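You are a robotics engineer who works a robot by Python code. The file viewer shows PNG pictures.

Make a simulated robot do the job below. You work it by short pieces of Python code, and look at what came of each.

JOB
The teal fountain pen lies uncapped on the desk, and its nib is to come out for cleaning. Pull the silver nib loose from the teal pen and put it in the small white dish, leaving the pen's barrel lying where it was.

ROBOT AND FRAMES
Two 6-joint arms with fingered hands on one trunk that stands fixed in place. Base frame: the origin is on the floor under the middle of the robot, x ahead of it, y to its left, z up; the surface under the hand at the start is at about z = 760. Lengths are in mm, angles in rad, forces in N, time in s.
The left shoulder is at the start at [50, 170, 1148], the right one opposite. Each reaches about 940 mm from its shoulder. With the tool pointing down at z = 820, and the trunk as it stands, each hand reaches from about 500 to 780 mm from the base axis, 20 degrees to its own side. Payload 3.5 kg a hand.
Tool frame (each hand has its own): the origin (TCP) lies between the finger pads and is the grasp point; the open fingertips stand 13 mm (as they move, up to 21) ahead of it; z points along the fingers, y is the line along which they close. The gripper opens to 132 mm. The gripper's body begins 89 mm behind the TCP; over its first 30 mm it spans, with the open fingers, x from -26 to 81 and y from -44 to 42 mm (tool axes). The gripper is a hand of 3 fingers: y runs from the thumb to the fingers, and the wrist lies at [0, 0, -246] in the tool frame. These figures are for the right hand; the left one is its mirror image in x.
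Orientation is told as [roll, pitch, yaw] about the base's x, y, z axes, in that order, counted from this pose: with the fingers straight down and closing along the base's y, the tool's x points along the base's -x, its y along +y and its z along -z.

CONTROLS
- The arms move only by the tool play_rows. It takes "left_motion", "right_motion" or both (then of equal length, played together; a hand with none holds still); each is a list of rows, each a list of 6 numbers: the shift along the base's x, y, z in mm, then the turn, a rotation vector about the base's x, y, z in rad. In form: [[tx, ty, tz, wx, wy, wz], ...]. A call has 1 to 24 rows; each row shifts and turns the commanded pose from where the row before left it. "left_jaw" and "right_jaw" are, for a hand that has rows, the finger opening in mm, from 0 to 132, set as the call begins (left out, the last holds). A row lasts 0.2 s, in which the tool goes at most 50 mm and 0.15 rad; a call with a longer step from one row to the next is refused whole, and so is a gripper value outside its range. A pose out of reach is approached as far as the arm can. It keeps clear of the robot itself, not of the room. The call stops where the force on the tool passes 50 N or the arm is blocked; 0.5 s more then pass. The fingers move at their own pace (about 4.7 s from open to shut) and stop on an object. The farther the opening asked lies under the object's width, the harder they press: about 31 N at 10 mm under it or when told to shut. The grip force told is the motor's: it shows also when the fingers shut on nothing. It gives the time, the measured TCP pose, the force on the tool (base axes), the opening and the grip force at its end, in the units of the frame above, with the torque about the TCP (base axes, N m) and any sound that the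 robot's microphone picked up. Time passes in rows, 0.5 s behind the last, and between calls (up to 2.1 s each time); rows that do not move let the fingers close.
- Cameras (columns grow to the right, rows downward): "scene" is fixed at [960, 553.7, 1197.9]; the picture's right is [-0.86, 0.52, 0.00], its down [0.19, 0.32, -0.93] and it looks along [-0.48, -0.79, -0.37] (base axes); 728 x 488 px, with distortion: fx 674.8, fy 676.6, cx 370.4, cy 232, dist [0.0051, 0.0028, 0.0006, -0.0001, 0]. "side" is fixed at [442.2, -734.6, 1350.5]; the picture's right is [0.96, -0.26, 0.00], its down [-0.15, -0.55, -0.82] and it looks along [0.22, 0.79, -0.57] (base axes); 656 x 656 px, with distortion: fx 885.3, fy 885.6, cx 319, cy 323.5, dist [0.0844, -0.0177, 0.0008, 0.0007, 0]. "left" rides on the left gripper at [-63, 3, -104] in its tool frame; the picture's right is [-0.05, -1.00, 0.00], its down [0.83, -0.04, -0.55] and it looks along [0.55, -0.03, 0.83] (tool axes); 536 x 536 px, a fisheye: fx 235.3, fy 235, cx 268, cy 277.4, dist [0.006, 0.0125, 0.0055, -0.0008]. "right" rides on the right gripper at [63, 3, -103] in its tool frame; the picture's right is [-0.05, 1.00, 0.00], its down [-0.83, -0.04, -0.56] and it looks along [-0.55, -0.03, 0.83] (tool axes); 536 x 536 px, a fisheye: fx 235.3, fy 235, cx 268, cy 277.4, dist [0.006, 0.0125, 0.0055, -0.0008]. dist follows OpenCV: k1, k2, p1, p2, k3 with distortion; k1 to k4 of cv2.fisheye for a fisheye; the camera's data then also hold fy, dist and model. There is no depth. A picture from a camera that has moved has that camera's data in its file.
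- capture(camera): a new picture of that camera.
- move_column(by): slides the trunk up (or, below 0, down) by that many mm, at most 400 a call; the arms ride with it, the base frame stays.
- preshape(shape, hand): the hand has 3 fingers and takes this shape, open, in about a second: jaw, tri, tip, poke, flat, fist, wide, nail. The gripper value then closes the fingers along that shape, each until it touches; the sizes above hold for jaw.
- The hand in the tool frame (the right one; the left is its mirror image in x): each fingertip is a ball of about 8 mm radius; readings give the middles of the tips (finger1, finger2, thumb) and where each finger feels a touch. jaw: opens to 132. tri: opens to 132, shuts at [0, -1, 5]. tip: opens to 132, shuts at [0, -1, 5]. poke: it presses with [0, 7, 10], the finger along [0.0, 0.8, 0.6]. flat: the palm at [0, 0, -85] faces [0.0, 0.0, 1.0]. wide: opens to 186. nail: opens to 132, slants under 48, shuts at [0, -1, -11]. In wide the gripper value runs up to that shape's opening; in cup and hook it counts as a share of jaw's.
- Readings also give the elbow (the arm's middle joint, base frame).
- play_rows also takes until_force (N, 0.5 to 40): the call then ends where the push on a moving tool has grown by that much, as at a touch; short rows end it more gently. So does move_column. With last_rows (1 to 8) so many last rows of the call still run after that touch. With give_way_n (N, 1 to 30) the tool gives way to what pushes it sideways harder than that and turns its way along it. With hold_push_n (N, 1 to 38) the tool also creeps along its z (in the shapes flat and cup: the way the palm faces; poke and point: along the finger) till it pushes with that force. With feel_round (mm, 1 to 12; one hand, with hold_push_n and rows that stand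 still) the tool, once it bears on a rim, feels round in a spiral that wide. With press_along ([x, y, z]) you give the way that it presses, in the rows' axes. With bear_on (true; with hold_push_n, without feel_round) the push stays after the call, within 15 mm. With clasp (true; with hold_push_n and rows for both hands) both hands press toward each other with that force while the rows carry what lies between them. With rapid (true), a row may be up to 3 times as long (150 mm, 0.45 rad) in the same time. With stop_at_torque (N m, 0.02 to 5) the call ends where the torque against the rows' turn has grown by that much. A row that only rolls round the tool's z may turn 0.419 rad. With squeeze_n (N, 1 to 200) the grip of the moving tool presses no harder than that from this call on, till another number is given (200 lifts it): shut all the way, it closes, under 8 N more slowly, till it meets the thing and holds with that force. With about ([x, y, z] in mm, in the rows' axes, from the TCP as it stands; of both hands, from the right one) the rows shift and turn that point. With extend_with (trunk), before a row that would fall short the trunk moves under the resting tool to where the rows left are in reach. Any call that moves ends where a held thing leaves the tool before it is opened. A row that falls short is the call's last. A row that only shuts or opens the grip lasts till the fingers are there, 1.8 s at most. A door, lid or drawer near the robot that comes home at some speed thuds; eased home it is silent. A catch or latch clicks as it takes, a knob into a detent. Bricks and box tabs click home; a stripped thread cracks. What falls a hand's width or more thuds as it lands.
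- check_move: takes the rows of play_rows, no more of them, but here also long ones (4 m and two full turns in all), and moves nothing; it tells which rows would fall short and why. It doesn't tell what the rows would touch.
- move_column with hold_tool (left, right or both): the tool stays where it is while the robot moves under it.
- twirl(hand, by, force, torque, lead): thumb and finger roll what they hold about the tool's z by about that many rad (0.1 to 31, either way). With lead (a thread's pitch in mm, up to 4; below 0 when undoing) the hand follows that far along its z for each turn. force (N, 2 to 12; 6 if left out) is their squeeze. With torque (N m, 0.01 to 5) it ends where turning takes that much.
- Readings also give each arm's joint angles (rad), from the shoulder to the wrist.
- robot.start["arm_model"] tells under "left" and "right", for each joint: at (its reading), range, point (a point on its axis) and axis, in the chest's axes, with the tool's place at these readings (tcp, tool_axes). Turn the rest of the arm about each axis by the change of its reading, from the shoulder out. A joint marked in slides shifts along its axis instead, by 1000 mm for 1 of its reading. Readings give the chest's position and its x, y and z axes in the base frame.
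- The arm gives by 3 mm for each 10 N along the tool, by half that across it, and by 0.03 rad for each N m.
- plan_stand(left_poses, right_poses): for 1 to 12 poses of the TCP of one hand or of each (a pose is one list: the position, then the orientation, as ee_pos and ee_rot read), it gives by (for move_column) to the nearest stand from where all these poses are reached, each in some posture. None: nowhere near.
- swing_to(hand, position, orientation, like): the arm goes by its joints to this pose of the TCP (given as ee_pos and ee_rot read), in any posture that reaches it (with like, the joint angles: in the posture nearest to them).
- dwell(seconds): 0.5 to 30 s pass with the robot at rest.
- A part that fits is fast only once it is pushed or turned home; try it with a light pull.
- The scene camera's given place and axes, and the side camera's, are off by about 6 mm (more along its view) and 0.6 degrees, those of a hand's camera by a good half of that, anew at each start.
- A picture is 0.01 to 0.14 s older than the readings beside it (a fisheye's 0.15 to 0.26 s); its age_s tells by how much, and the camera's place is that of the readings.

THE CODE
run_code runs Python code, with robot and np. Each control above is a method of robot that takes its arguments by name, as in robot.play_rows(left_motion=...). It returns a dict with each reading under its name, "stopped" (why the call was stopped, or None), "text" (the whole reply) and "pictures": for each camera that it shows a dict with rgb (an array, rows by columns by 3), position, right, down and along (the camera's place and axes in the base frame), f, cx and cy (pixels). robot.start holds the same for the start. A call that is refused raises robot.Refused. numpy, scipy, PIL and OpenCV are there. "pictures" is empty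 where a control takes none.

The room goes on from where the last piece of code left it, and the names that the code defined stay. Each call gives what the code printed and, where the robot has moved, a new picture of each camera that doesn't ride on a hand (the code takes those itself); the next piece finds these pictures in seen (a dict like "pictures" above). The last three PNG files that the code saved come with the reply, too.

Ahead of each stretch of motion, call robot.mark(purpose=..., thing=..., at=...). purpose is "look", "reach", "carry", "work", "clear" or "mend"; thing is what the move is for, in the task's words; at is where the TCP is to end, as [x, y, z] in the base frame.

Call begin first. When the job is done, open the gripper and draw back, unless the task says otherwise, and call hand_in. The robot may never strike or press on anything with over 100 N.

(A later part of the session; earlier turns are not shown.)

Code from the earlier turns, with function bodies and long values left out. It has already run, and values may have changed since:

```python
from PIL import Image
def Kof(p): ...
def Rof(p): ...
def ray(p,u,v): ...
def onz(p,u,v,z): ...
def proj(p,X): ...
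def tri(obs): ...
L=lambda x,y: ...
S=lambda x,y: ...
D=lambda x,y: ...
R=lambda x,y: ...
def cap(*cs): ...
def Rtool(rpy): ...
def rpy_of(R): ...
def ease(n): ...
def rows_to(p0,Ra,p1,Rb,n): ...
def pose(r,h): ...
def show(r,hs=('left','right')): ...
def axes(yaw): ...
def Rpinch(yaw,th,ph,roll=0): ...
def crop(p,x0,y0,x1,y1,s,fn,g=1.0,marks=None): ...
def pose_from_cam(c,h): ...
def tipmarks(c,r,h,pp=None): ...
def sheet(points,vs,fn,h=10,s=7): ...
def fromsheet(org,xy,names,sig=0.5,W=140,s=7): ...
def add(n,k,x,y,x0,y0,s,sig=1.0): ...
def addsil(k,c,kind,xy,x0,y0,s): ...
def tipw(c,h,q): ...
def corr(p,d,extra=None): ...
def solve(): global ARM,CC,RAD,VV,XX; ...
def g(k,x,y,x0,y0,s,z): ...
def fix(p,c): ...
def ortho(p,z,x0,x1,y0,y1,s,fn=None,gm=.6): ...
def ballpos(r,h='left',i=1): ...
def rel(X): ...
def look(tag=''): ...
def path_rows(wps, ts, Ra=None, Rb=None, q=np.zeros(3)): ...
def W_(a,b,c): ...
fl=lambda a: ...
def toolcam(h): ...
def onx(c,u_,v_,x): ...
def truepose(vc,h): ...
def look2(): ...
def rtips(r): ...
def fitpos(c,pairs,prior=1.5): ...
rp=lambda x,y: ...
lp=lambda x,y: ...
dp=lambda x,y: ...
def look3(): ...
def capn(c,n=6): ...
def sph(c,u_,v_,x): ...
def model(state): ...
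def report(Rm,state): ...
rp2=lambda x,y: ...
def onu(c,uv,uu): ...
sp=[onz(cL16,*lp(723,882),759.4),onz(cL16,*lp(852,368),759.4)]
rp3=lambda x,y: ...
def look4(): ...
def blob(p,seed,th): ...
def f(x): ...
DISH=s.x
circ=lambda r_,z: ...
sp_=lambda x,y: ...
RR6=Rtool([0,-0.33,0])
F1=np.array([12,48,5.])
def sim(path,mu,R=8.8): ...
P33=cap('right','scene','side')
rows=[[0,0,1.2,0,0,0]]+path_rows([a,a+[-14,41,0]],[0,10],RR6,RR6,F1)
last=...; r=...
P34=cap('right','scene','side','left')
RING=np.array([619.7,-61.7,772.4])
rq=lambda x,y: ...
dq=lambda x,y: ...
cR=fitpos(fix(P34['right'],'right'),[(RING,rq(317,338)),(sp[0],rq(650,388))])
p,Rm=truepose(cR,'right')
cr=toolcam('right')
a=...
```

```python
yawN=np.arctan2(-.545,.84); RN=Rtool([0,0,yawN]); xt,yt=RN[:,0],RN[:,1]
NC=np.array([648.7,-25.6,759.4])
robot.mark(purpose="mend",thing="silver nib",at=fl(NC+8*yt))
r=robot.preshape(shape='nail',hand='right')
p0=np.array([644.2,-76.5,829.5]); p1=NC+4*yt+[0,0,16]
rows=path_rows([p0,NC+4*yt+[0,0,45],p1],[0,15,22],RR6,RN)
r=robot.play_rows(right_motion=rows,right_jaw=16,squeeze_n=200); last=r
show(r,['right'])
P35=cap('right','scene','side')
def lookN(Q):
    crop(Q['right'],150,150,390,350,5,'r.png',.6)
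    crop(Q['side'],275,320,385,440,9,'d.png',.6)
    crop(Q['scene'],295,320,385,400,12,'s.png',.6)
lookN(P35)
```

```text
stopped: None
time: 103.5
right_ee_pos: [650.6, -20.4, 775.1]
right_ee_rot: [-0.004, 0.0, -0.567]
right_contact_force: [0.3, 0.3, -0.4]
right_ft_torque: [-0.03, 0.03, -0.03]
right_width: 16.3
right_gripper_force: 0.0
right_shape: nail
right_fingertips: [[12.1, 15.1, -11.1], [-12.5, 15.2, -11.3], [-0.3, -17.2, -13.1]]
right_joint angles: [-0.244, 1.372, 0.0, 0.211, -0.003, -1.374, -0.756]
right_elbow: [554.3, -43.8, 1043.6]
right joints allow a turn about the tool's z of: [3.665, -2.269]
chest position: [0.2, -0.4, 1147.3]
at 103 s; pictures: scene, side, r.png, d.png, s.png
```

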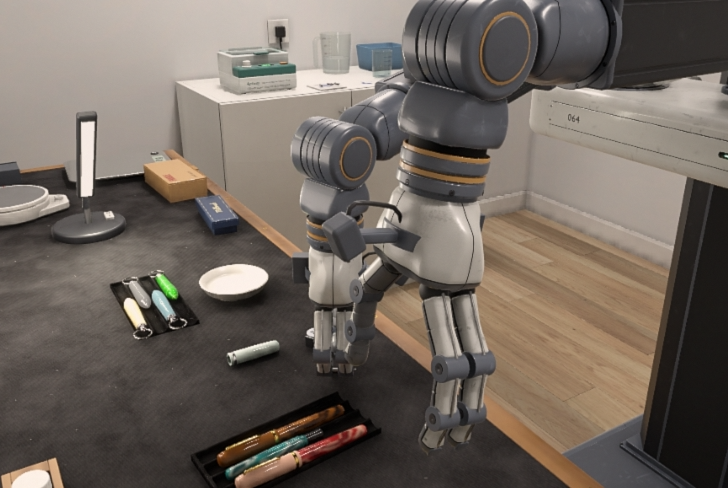

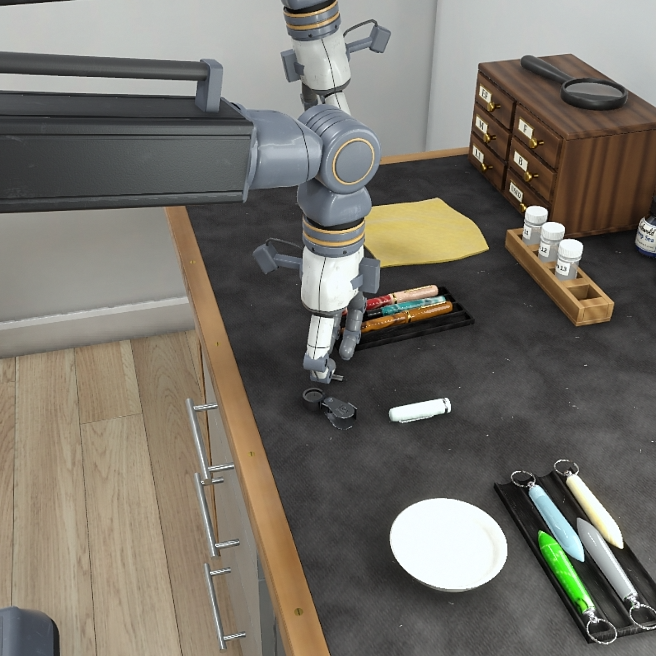

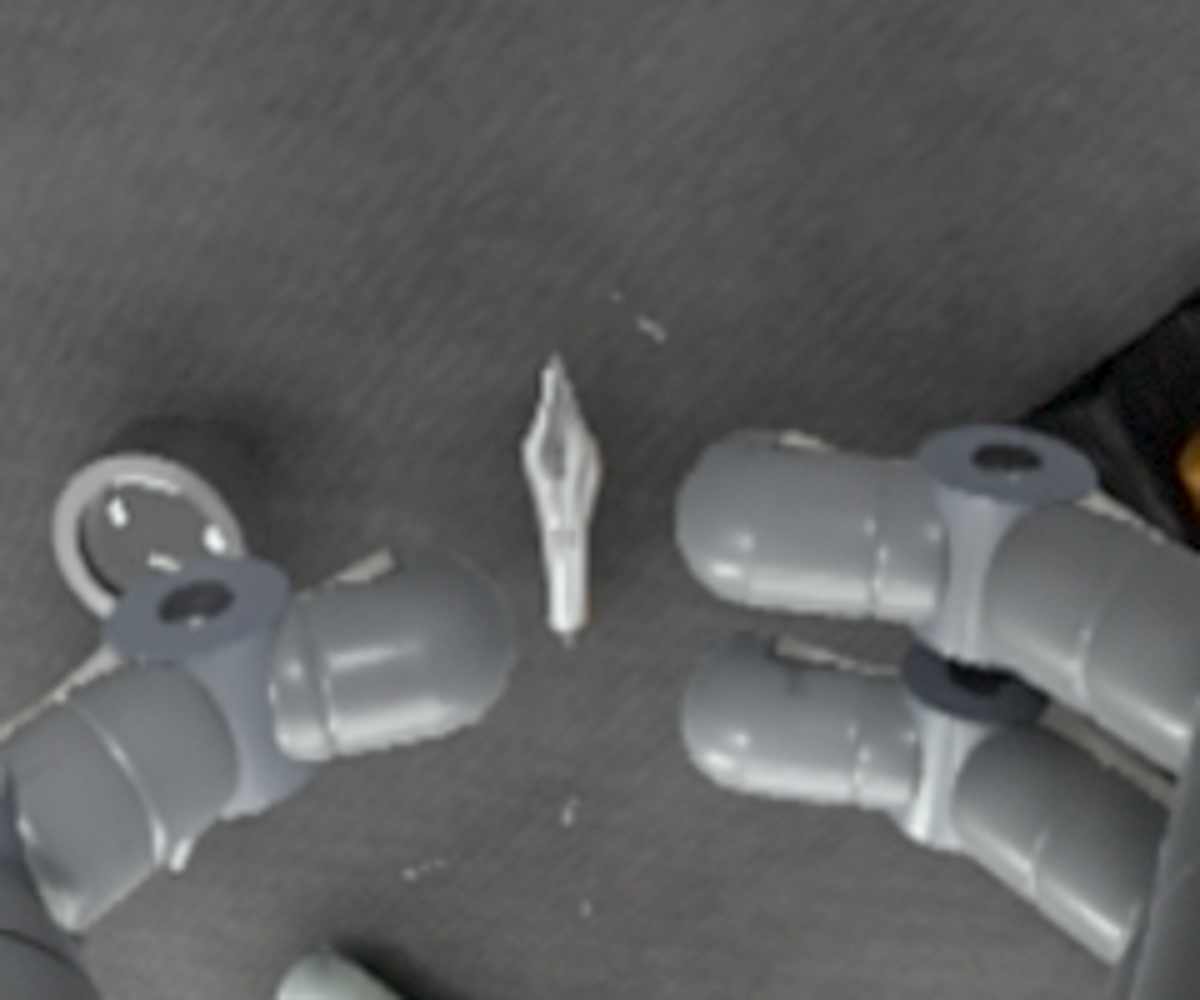

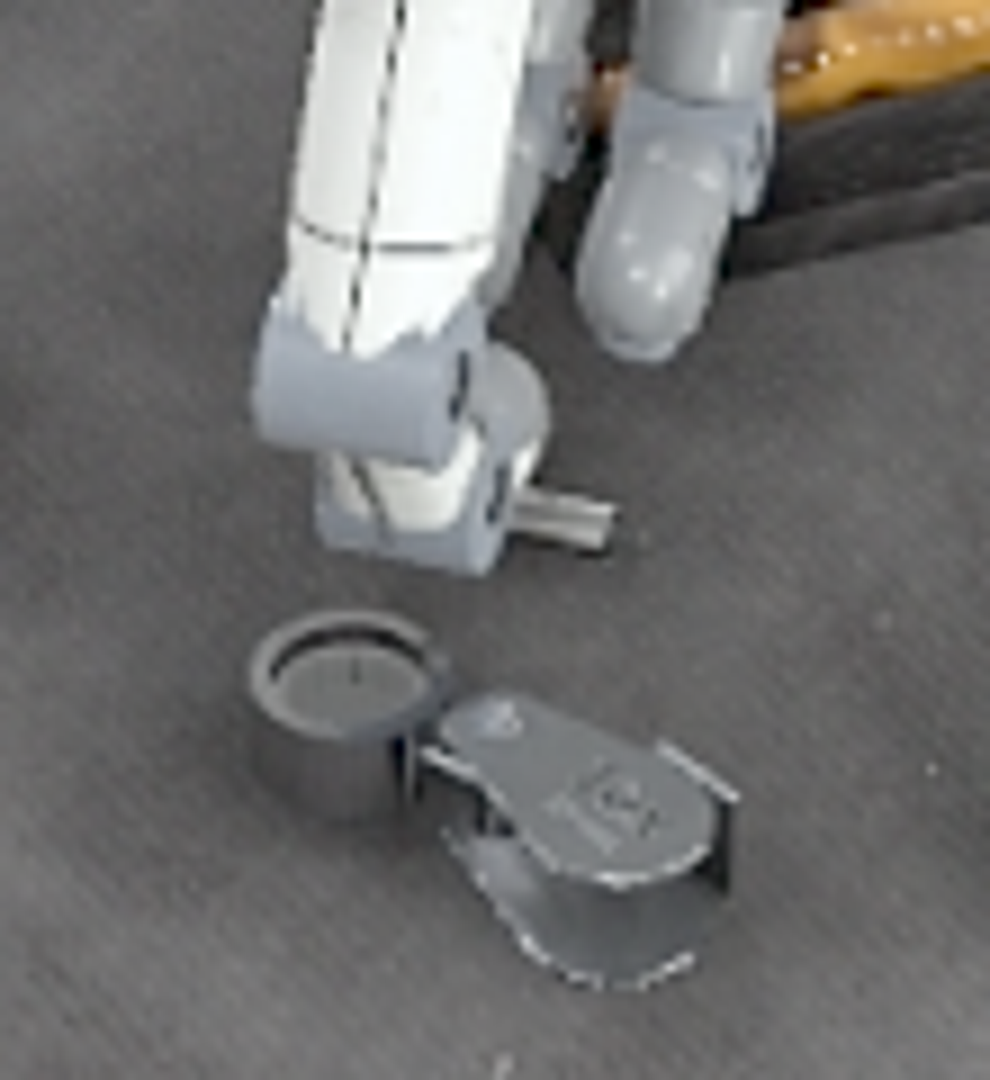

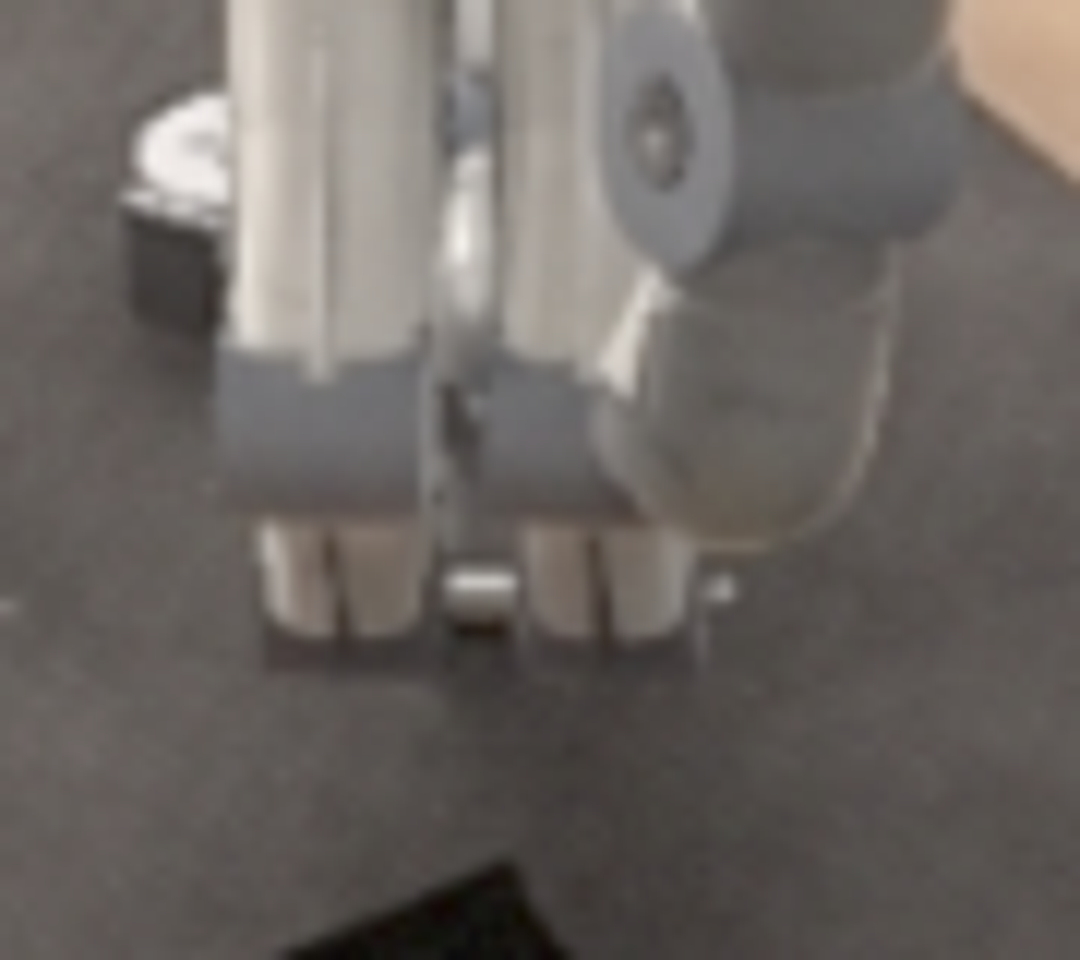

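```python
print(NC,xt,yt,DISH,RING if np.size(RING)<10 else np.shape(RING))
print(last['text'])
```

```text
[648.7 -25.6 759.4] [-0.83889967  0.54428609  0.        ] [0.54428609 0.83889967 0.        ] [ 676.5029403  -282.66992087  780.51878028   48.12844714] [619.7 -61.7 772.4]
time: 103.5
left_ee_pos: [724.6, 211.6, 910.1]
left_ee_rot: [0.002, -0.202, -0.002]
left_contact_force: [0.1, 0.2, 0.8]
left_ft_torque: [0.02, -0.01, -0.01]
left_width: 99.9
left_gripper_force: 0.1
left_shape: jaw
left_fingertips: [[-11.3, 58.1, 5.3], [11.8, 58.6, 5.6], [-0.2, -58.8, 4.2]]
left_joint angles: [0.065, 1.578, 0.0, 0.206, 0.01, -1.375, 1.503]
left_elbow: [574.5, 204.1, 1151.1]
right_ee_pos: [650.6, -20.4, 775.1]
right_ee_rot: [-0.004, 0.0, -0.567]
right_contact_force: [0.3, 0.3, -0.4]
right_ft_torque: [-0.03, 0.03, -0.03]
right_width: 16.3
right_gripper_force: 0.0
right_shape: nail
right_fingertips: [[12.1, 15.1, -11.1], [-12.5, 15.2, -11.3], [-0.3, -17.2, -13.1]]
right_joint angles: [-0.244, 1.372, 0.0, 0.211, -0.003, -1.374, -0.756]
right_elbow: [554.3, -43.8, 1043.6]
right joints allow a turn about the tool's z of: [3.665, -2.269]
trunk travel left (down, up): [-633.0, 77.0]
chest position: [0.2, -0.4, 1147.3]
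chest axes: [[1.0, 0.0, -0.0012], [0.0, 1.0, -0.0002], [0.0012, 0.0002, 1.0]]
at 103 s; pictures: none, as the robot has not moved
```

```python
P36=cap('right','side','scene'); lookN(P36)
```

```text
at 103 s; pictures: r.png, d.png, s.png
```

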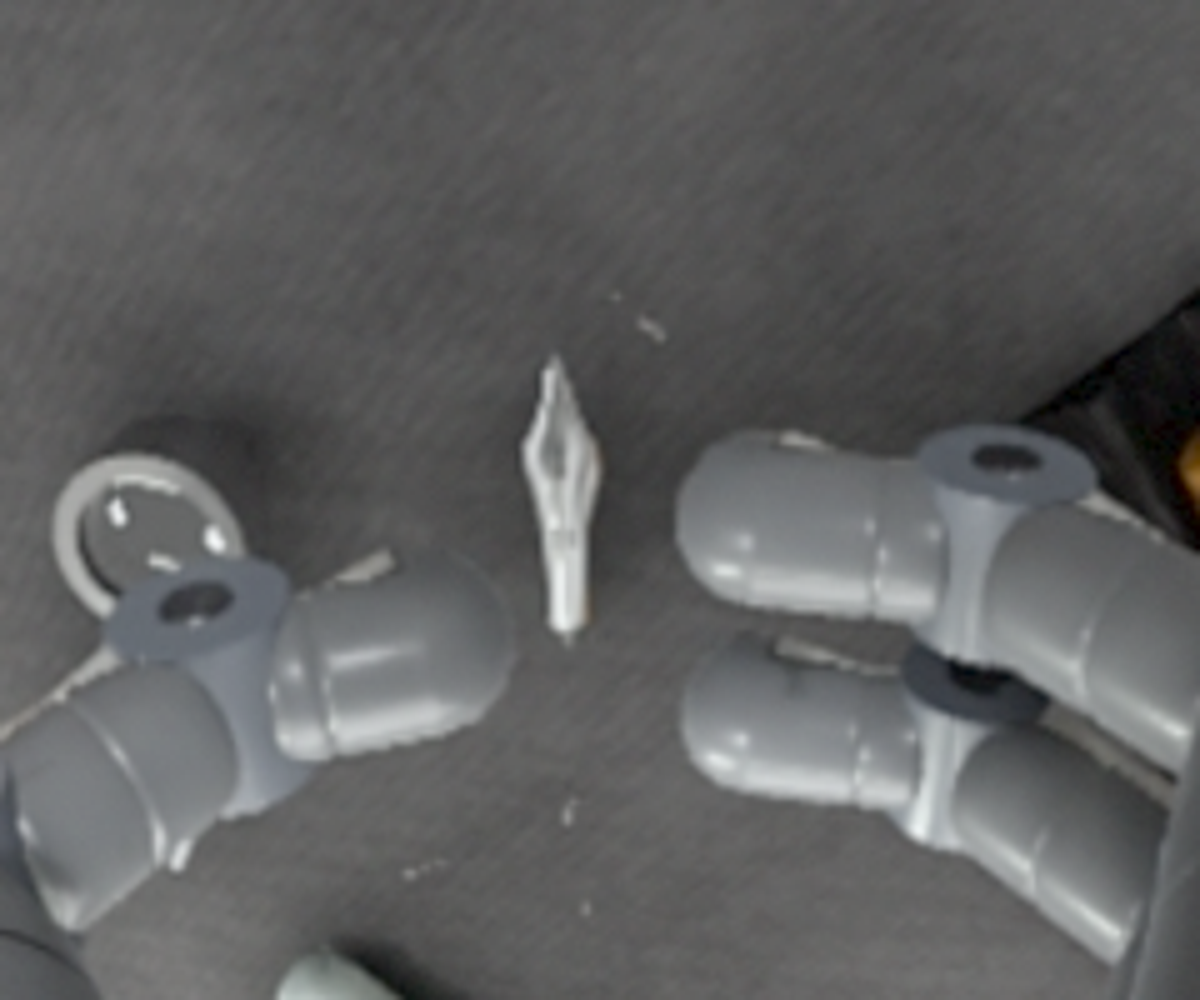

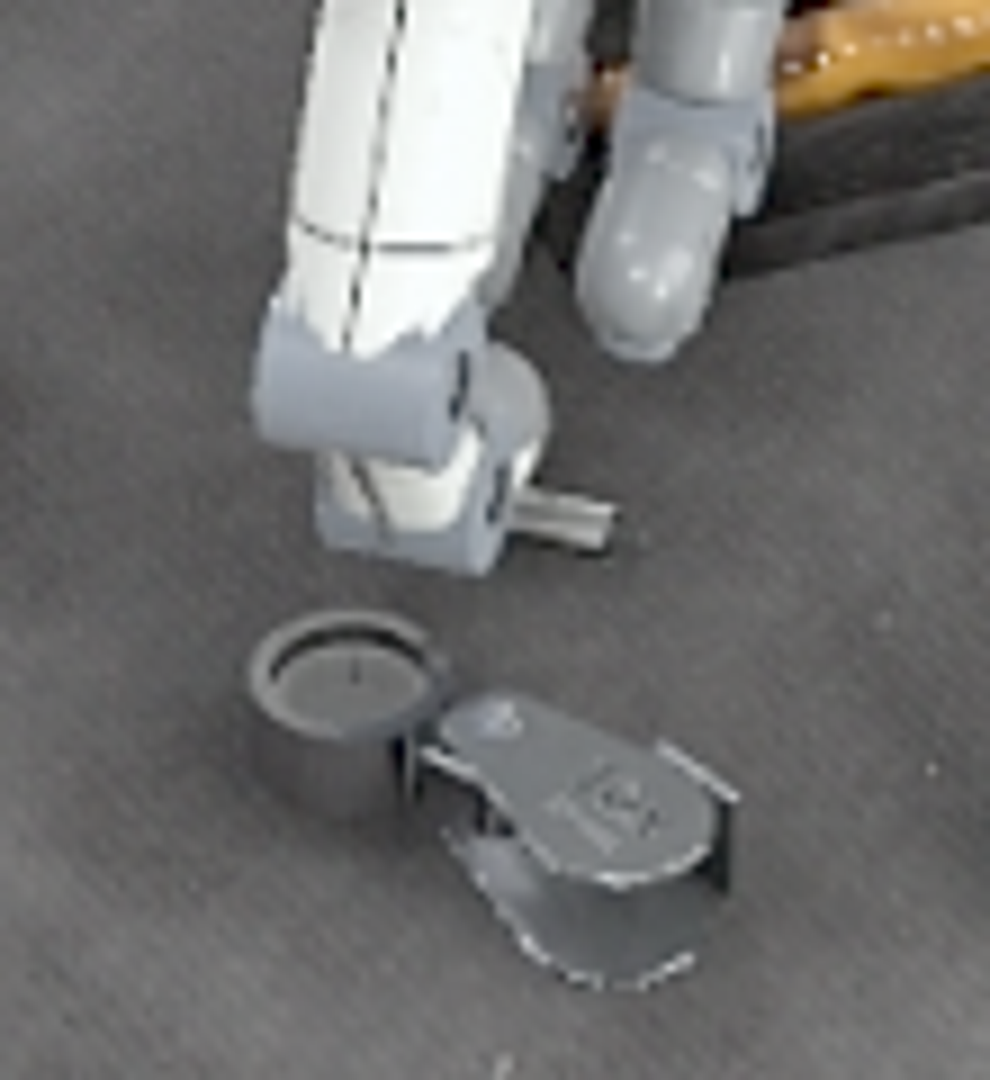

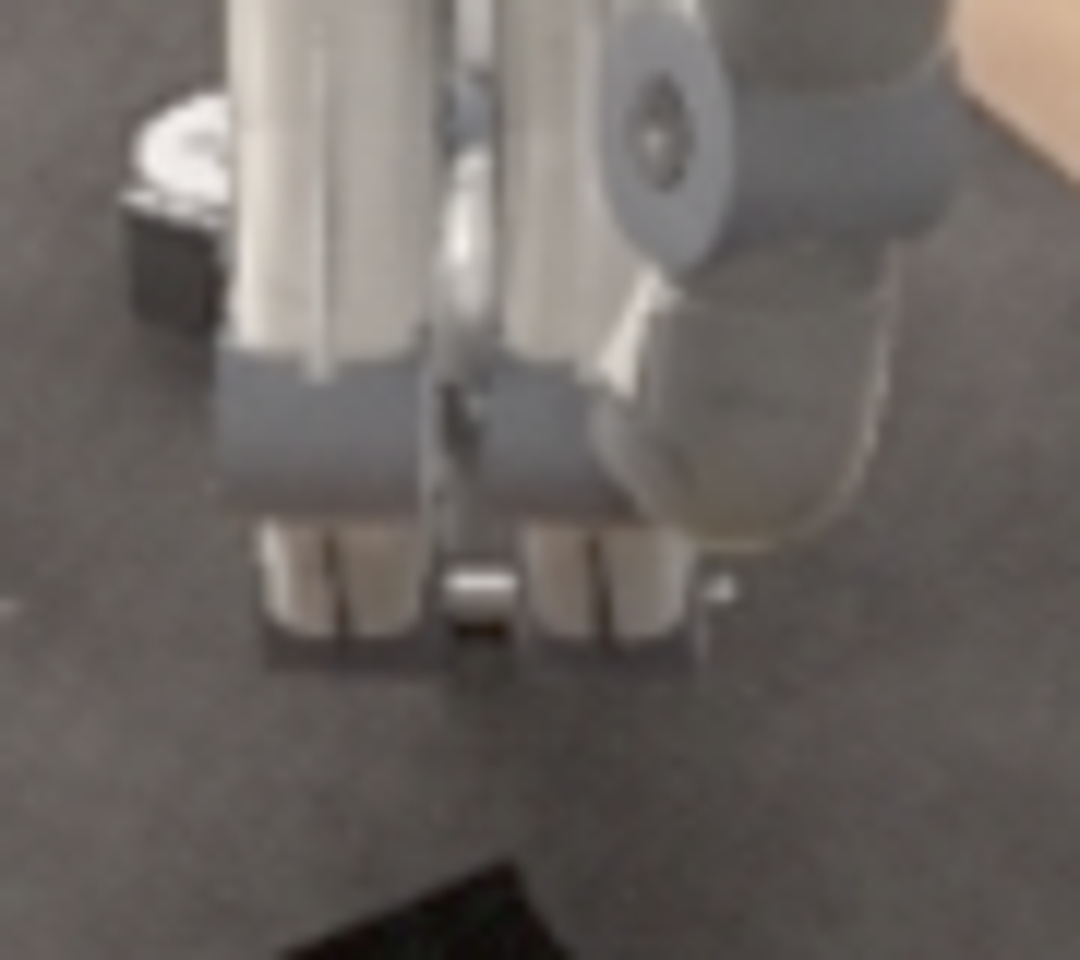

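```python
robot.mark(purpose='mend',thing='silver nib',at=fl(NC+5*yt+[0,0,1]))
rows=[fl(np.r_[np.array([0,0,-d])+yt*s,0,0,0]) for d,s in [(3,0),(4,0),(3,0),(2,0),(1.5,0.5),(1.5,0.5)]]
last=robot.play_rows(right_motion=rows,until_force=1.5); show(last,['right'])
P37=cap('right','side','scene'); lookN(P37)
```

```text
stopped: stopped in row 5 (right hand): the force on the tool changed by as much as was asked; the commanded pose now lies on the row's line, as far along as the tool got
time: 105.0
right_ee_pos: [650.4, -20.3, 764.2]
right_ee_rot: [-0.004, 0.0, -0.567]
right_contact_force: [-0.2, 0.1, 0.5]
right_ft_torque: [-0.02, 0.01, 0.01]
right_width: 16.2
right_gripper_force: 0.0
right_shape: nail
right_fingertips: [[12.1, 15.1, -11.1], [-12.5, 15.2, -11.3], [0.4, -16.3, -11.8]]
right_touch: [-, -, [1.2, -40.1, -7.9]]
right_joint angles: [-0.244, 1.354, 0.0, 0.215, -0.003, -1.358, -0.757]
right_elbow: [558.5, -45.3, 1033.0]
right joints allow a turn about the tool's z of: [3.665, -2.269]
chest position: [0.2, -0.4, 1147.3]
stopped in row 5 (right hand): the force on the tool changed by as much as was asked; the commanded pose now lies on the row's line, as far along as the tool got
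at 105 s; pictures: scene, side, r.png, d.png, s.png
```

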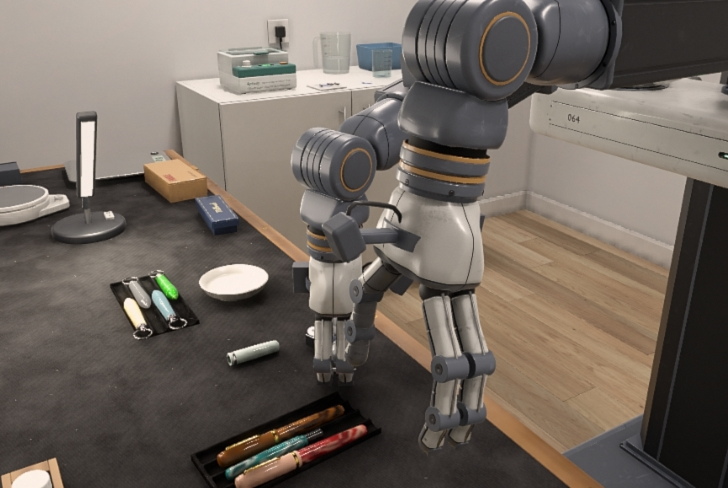

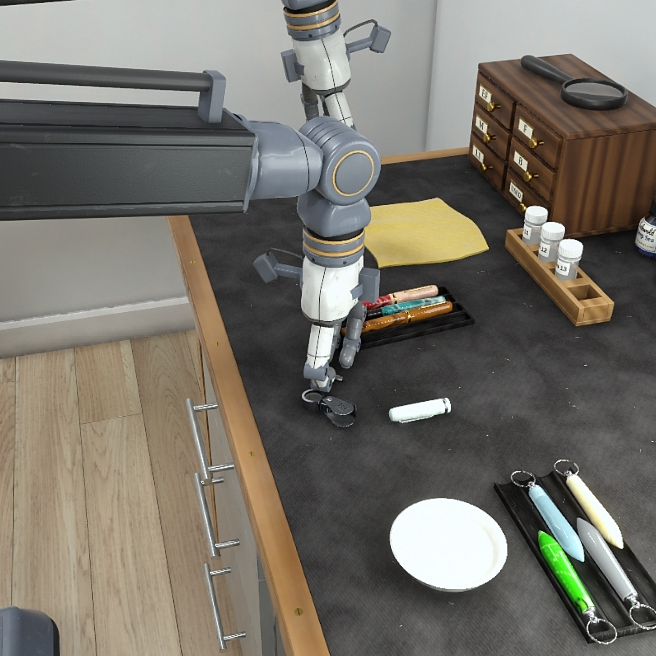

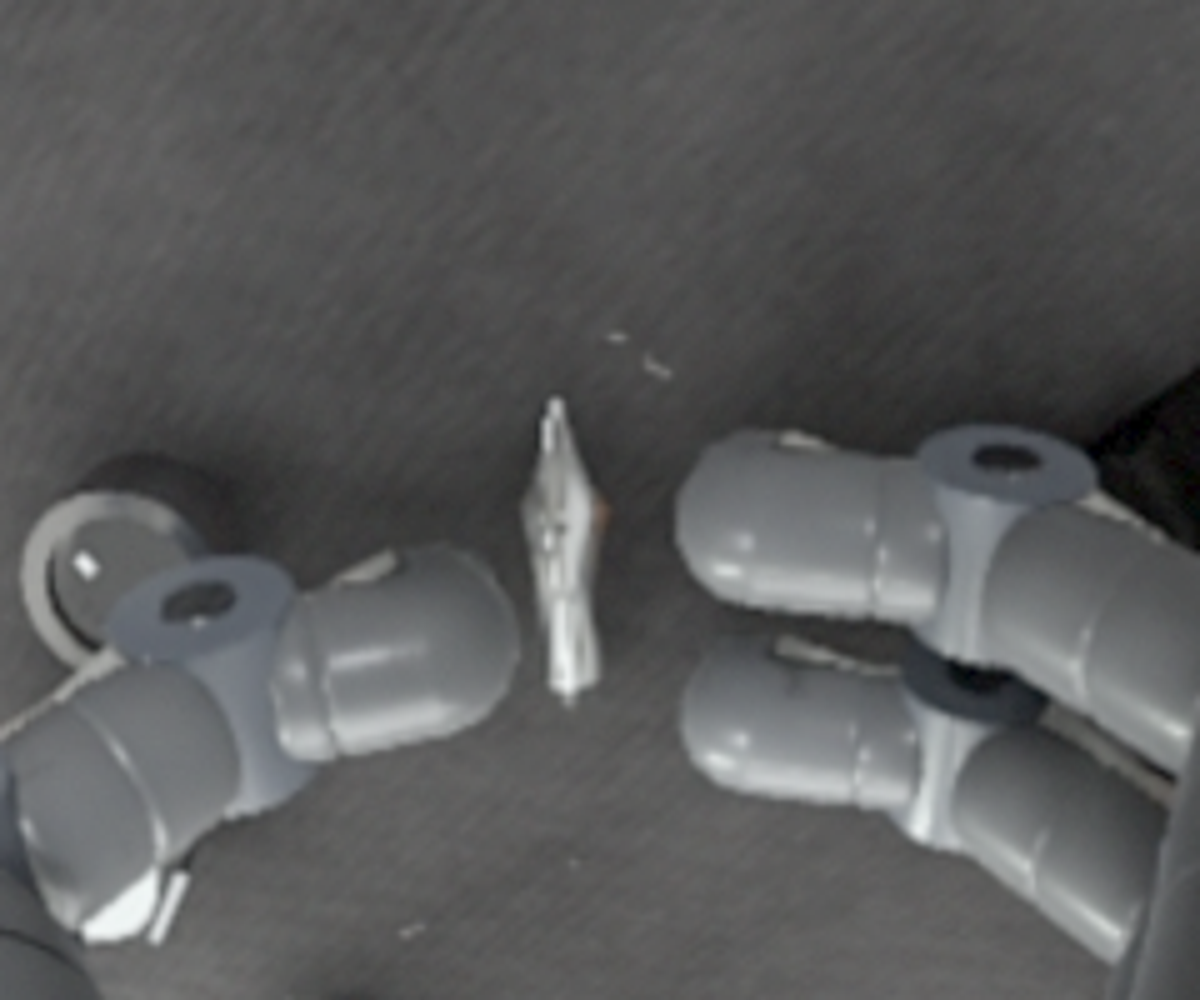

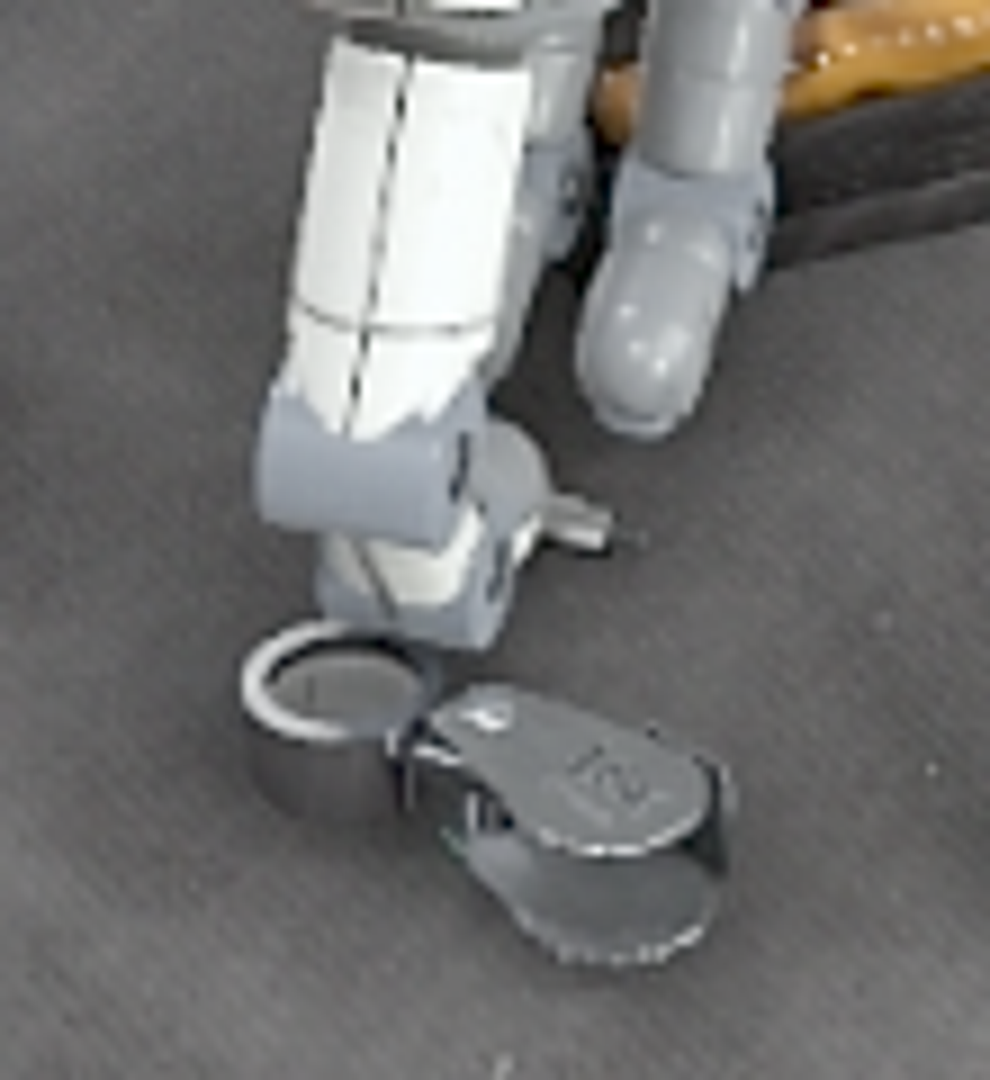

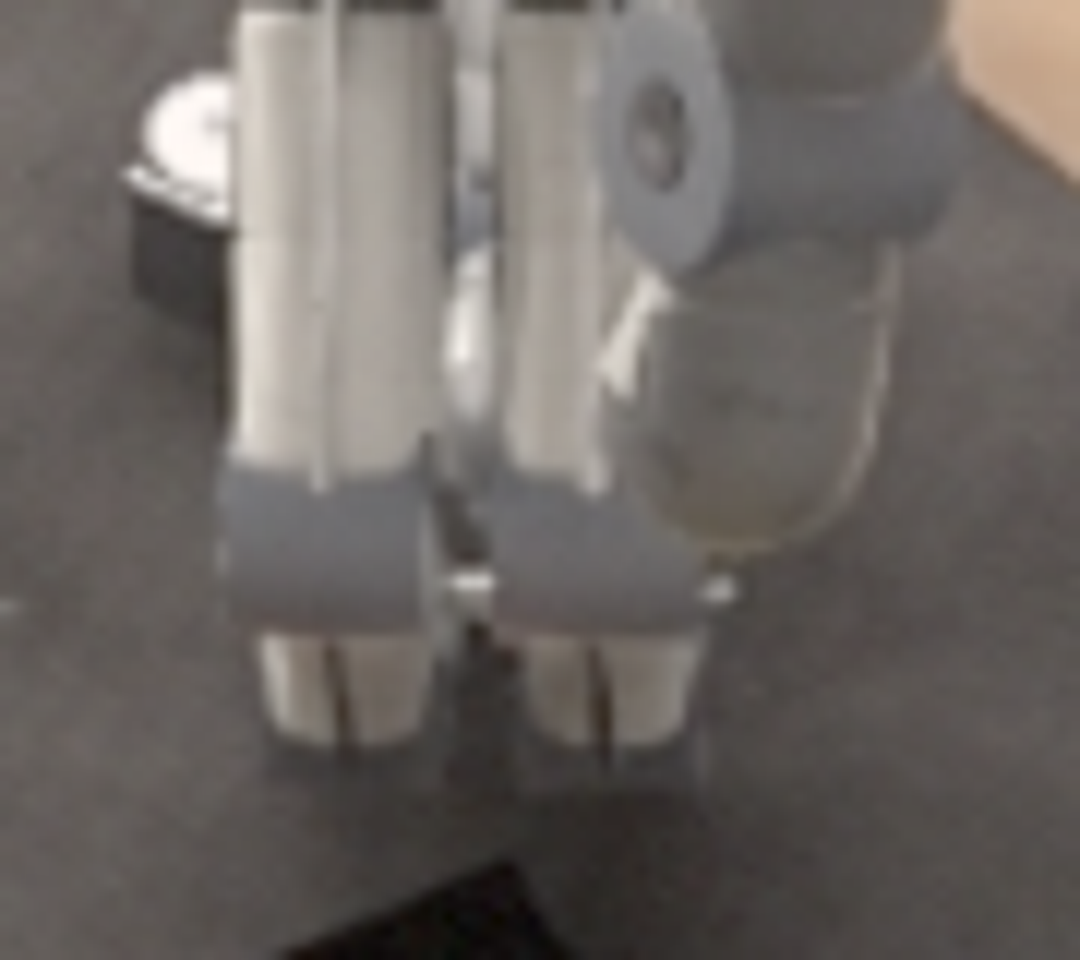

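```python
robot.mark(purpose='mend',thing='silver nib',at=fl(NC+9.5*yt+[0,0,-2]))
rows=[fl(np.r_[np.array([0,0,-d])+yt*s,0,0,0]) for d,s in [(0,2),(1,1.5),(1.5,.8),(1.5,.5),(1,0.4),(1,0.3),(1,0),(1,0),(1,0)]]
last=robot.play_rows(right_motion=rows,until_force=2.0); show(last,['right'])
P38=cap('right','side','scene'); lookN(P38)
```

```text
stopped: stopped in row 6 (right hand): the force on the tool changed by as much as was asked; the commanded pose now lies on the row's line, as far along as the tool got
time: 106.7
right_ee_pos: [653.8, -18.6, 761.3]
right_ee_rot: [-0.003, 0.0, -0.567]
right_contact_force: [0.9, -0.1, 1.0]
right_ft_torque: [-0.02, 0.02, -0.03]
right_width: 16.2
right_gripper_force: 0.1
right_shape: nail
right_fingertips: [[12.1, 15.1, -11.1], [-12.5, 15.2, -11.3], [0.4, -16.3, -11.8]]
right_joint angles: [-0.248, 1.351, 0.0, 0.218, -0.003, -1.353, -0.752]
right_elbow: [558.6, -42.1, 1029.3]
right joints allow a turn about the tool's z of: [3.665, -2.269]
chest position: [0.3, -0.4, 1147.3]
stopped in row 6 (right hand): the force on the tool changed by as much as was asked; the commanded pose now lies on the row's line, as far along as the tool got
at 107 s; pictures: scene, side, r.png, d.png, s.png
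```

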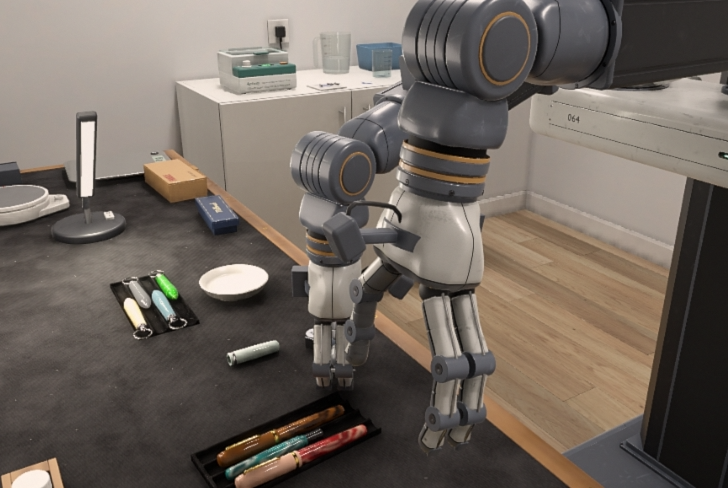

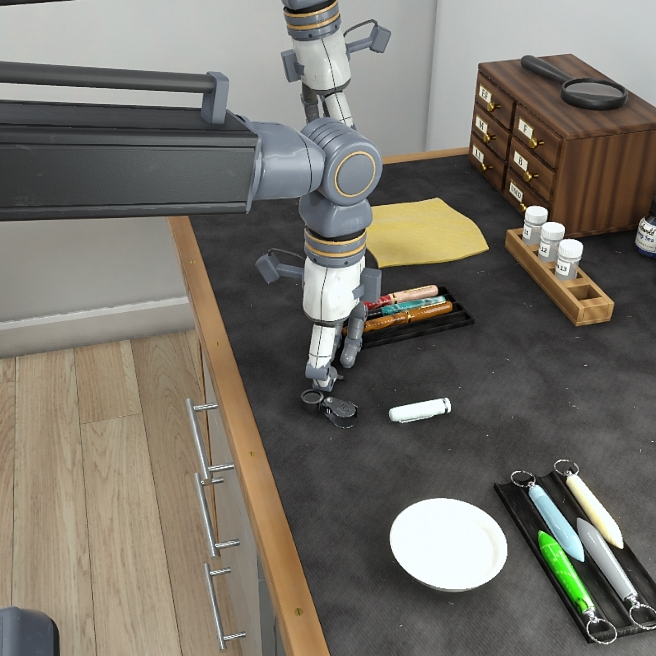

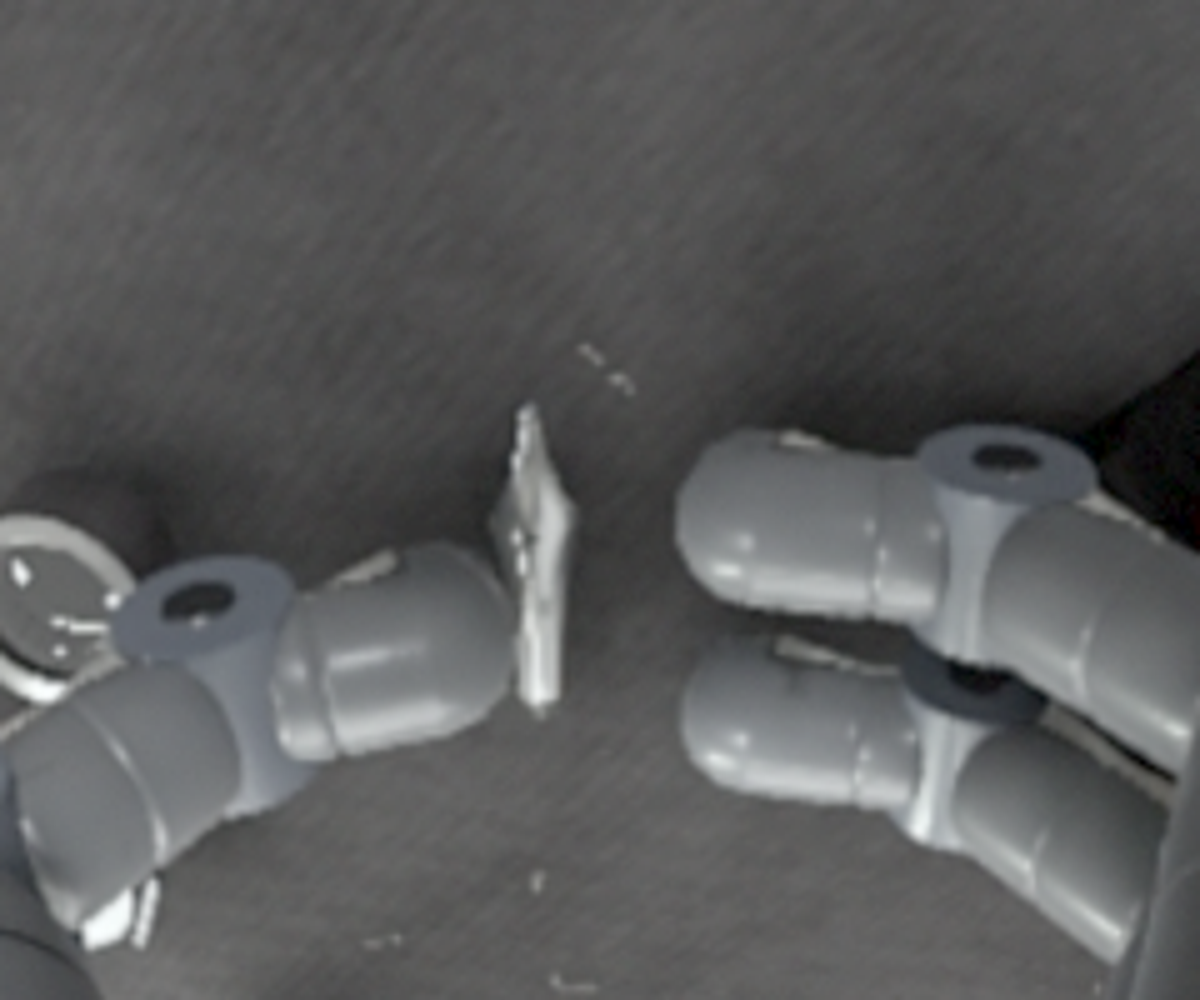

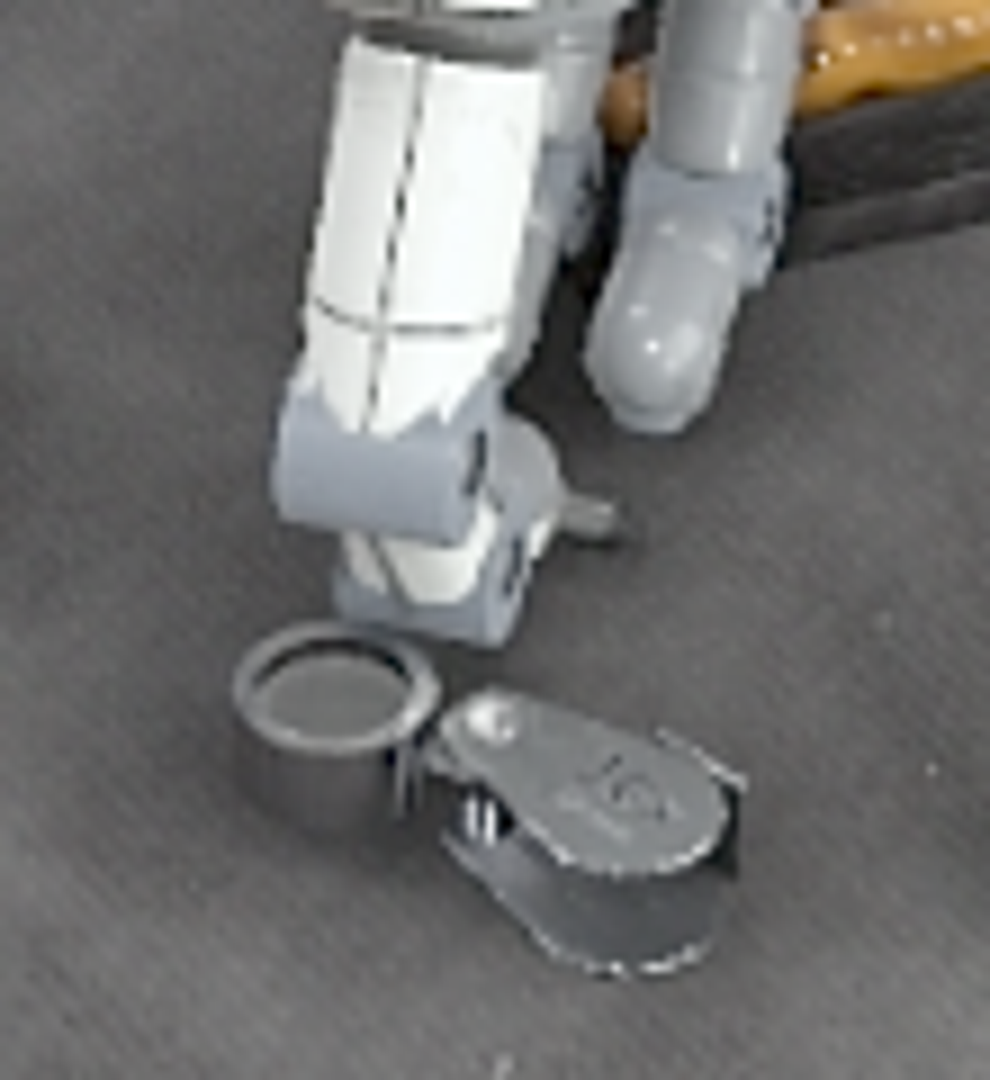

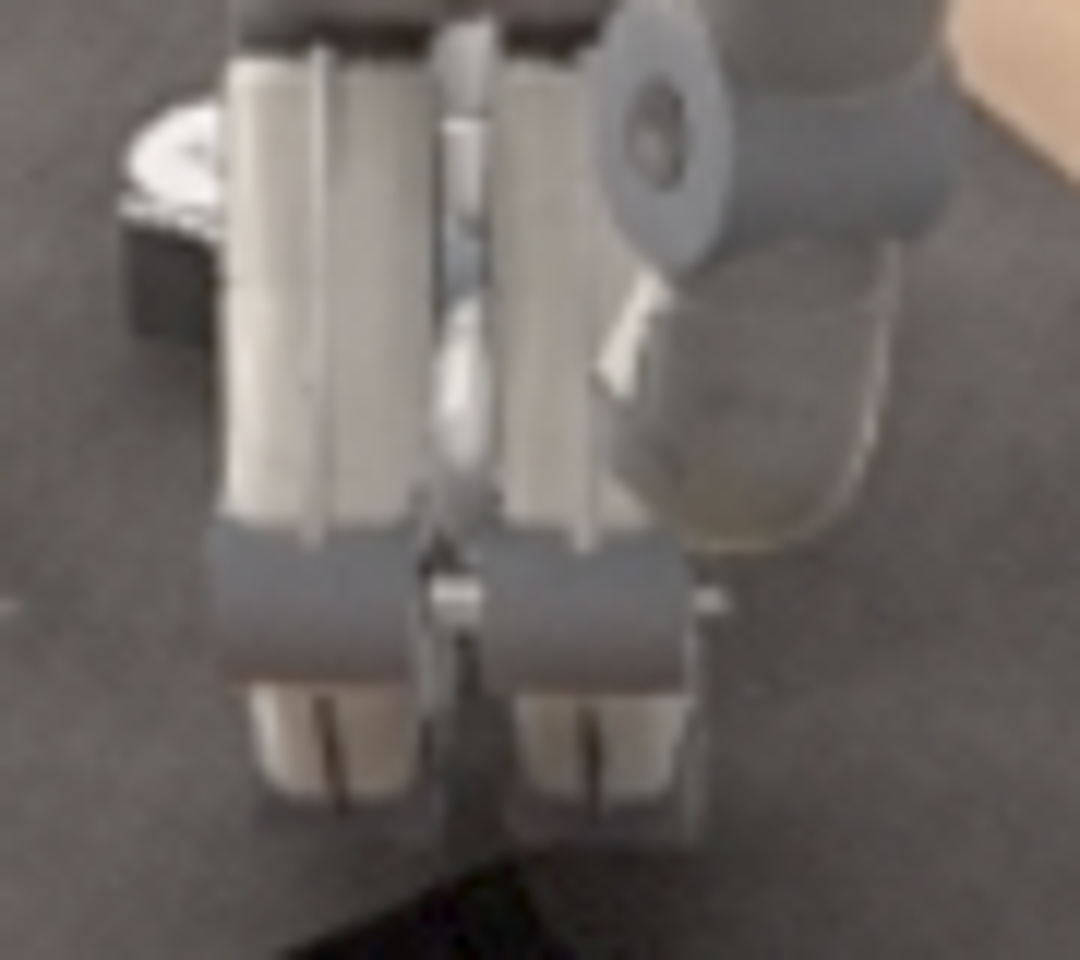

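```python
tc=toolcam('right')
for z in (-4,-1,2):
    print(z,[onz(tc,150+u/5-.5,150+v/5-.5,z).round(1) for u,v in [(540,708),(528,403)]])
print(((proj(tc,[[12.1,15.1,-11.1],[-12.5,15.2,-11.3],[0.4,-16.3,-11.8]])+.5-150)*5).round())
```

```text
-4 [array([-14.8,  -7.3,  -4. ]), array([21.4, -5.7, -4. ])]
-1 [array([-17.1,  -7.6,  -1. ]), array([20.2, -6. , -1. ])]
2 [array([-19.4,  -7.9,   2. ]), array([19. , -6.2,  2. ])]
[[754. 515.]
 [750. 724.]
 [435. 637.]]
at 107 s; pictures: none, as the robot has not moved
```

```python
robot.mark(purpose='mend',thing='silver nib',at=fl(NC+9.5*yt+[0,0,-1]))
rows=[fl(np.r_[yt*s,0,0,0]) for s in [.5,.5,0,0,0]]
last=robot.play_rows(right_motion=rows,hold_push_n=3); show(last,['right'])
P39=cap('right','side','scene'); lookN(P39)
```

```text
stopped: None
time: 107.9
right_ee_pos: [655.7, -16.2, 756.8]
right_ee_rot: [-0.003, 0.0, -0.567]
right_contact_force: [-0.5, -0.9, 2.5]
right_mean force: [-0.19, -0.07, 0.43]
right_ft_torque: [0.0, -0.01, 0.0]
right_width: 16.3
right_gripper_force: 0.0
right_shape: nail
right_fingertips: [[12.1, 15.1, -11.1], [-12.5, 15.2, -11.3], [0.4, -16.3, -11.8]]
right_touch: [[12.5, 15.9, -2.3], [-12.7, 15.7, -3.6], [-0.4, -16.1, -3.5]]
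right_joint angles: [-0.25, 1.346, 0.0, 0.22, -0.003, -1.346, -0.75]
right_elbow: [558.9, -39.4, 1027.3]
right joints allow a turn about the tool's z of: [3.665, -2.269]
chest position: [0.2, -0.4, 1147.4]
at 108 s; pictures: scene, side, r.png, d.png, s.png
```

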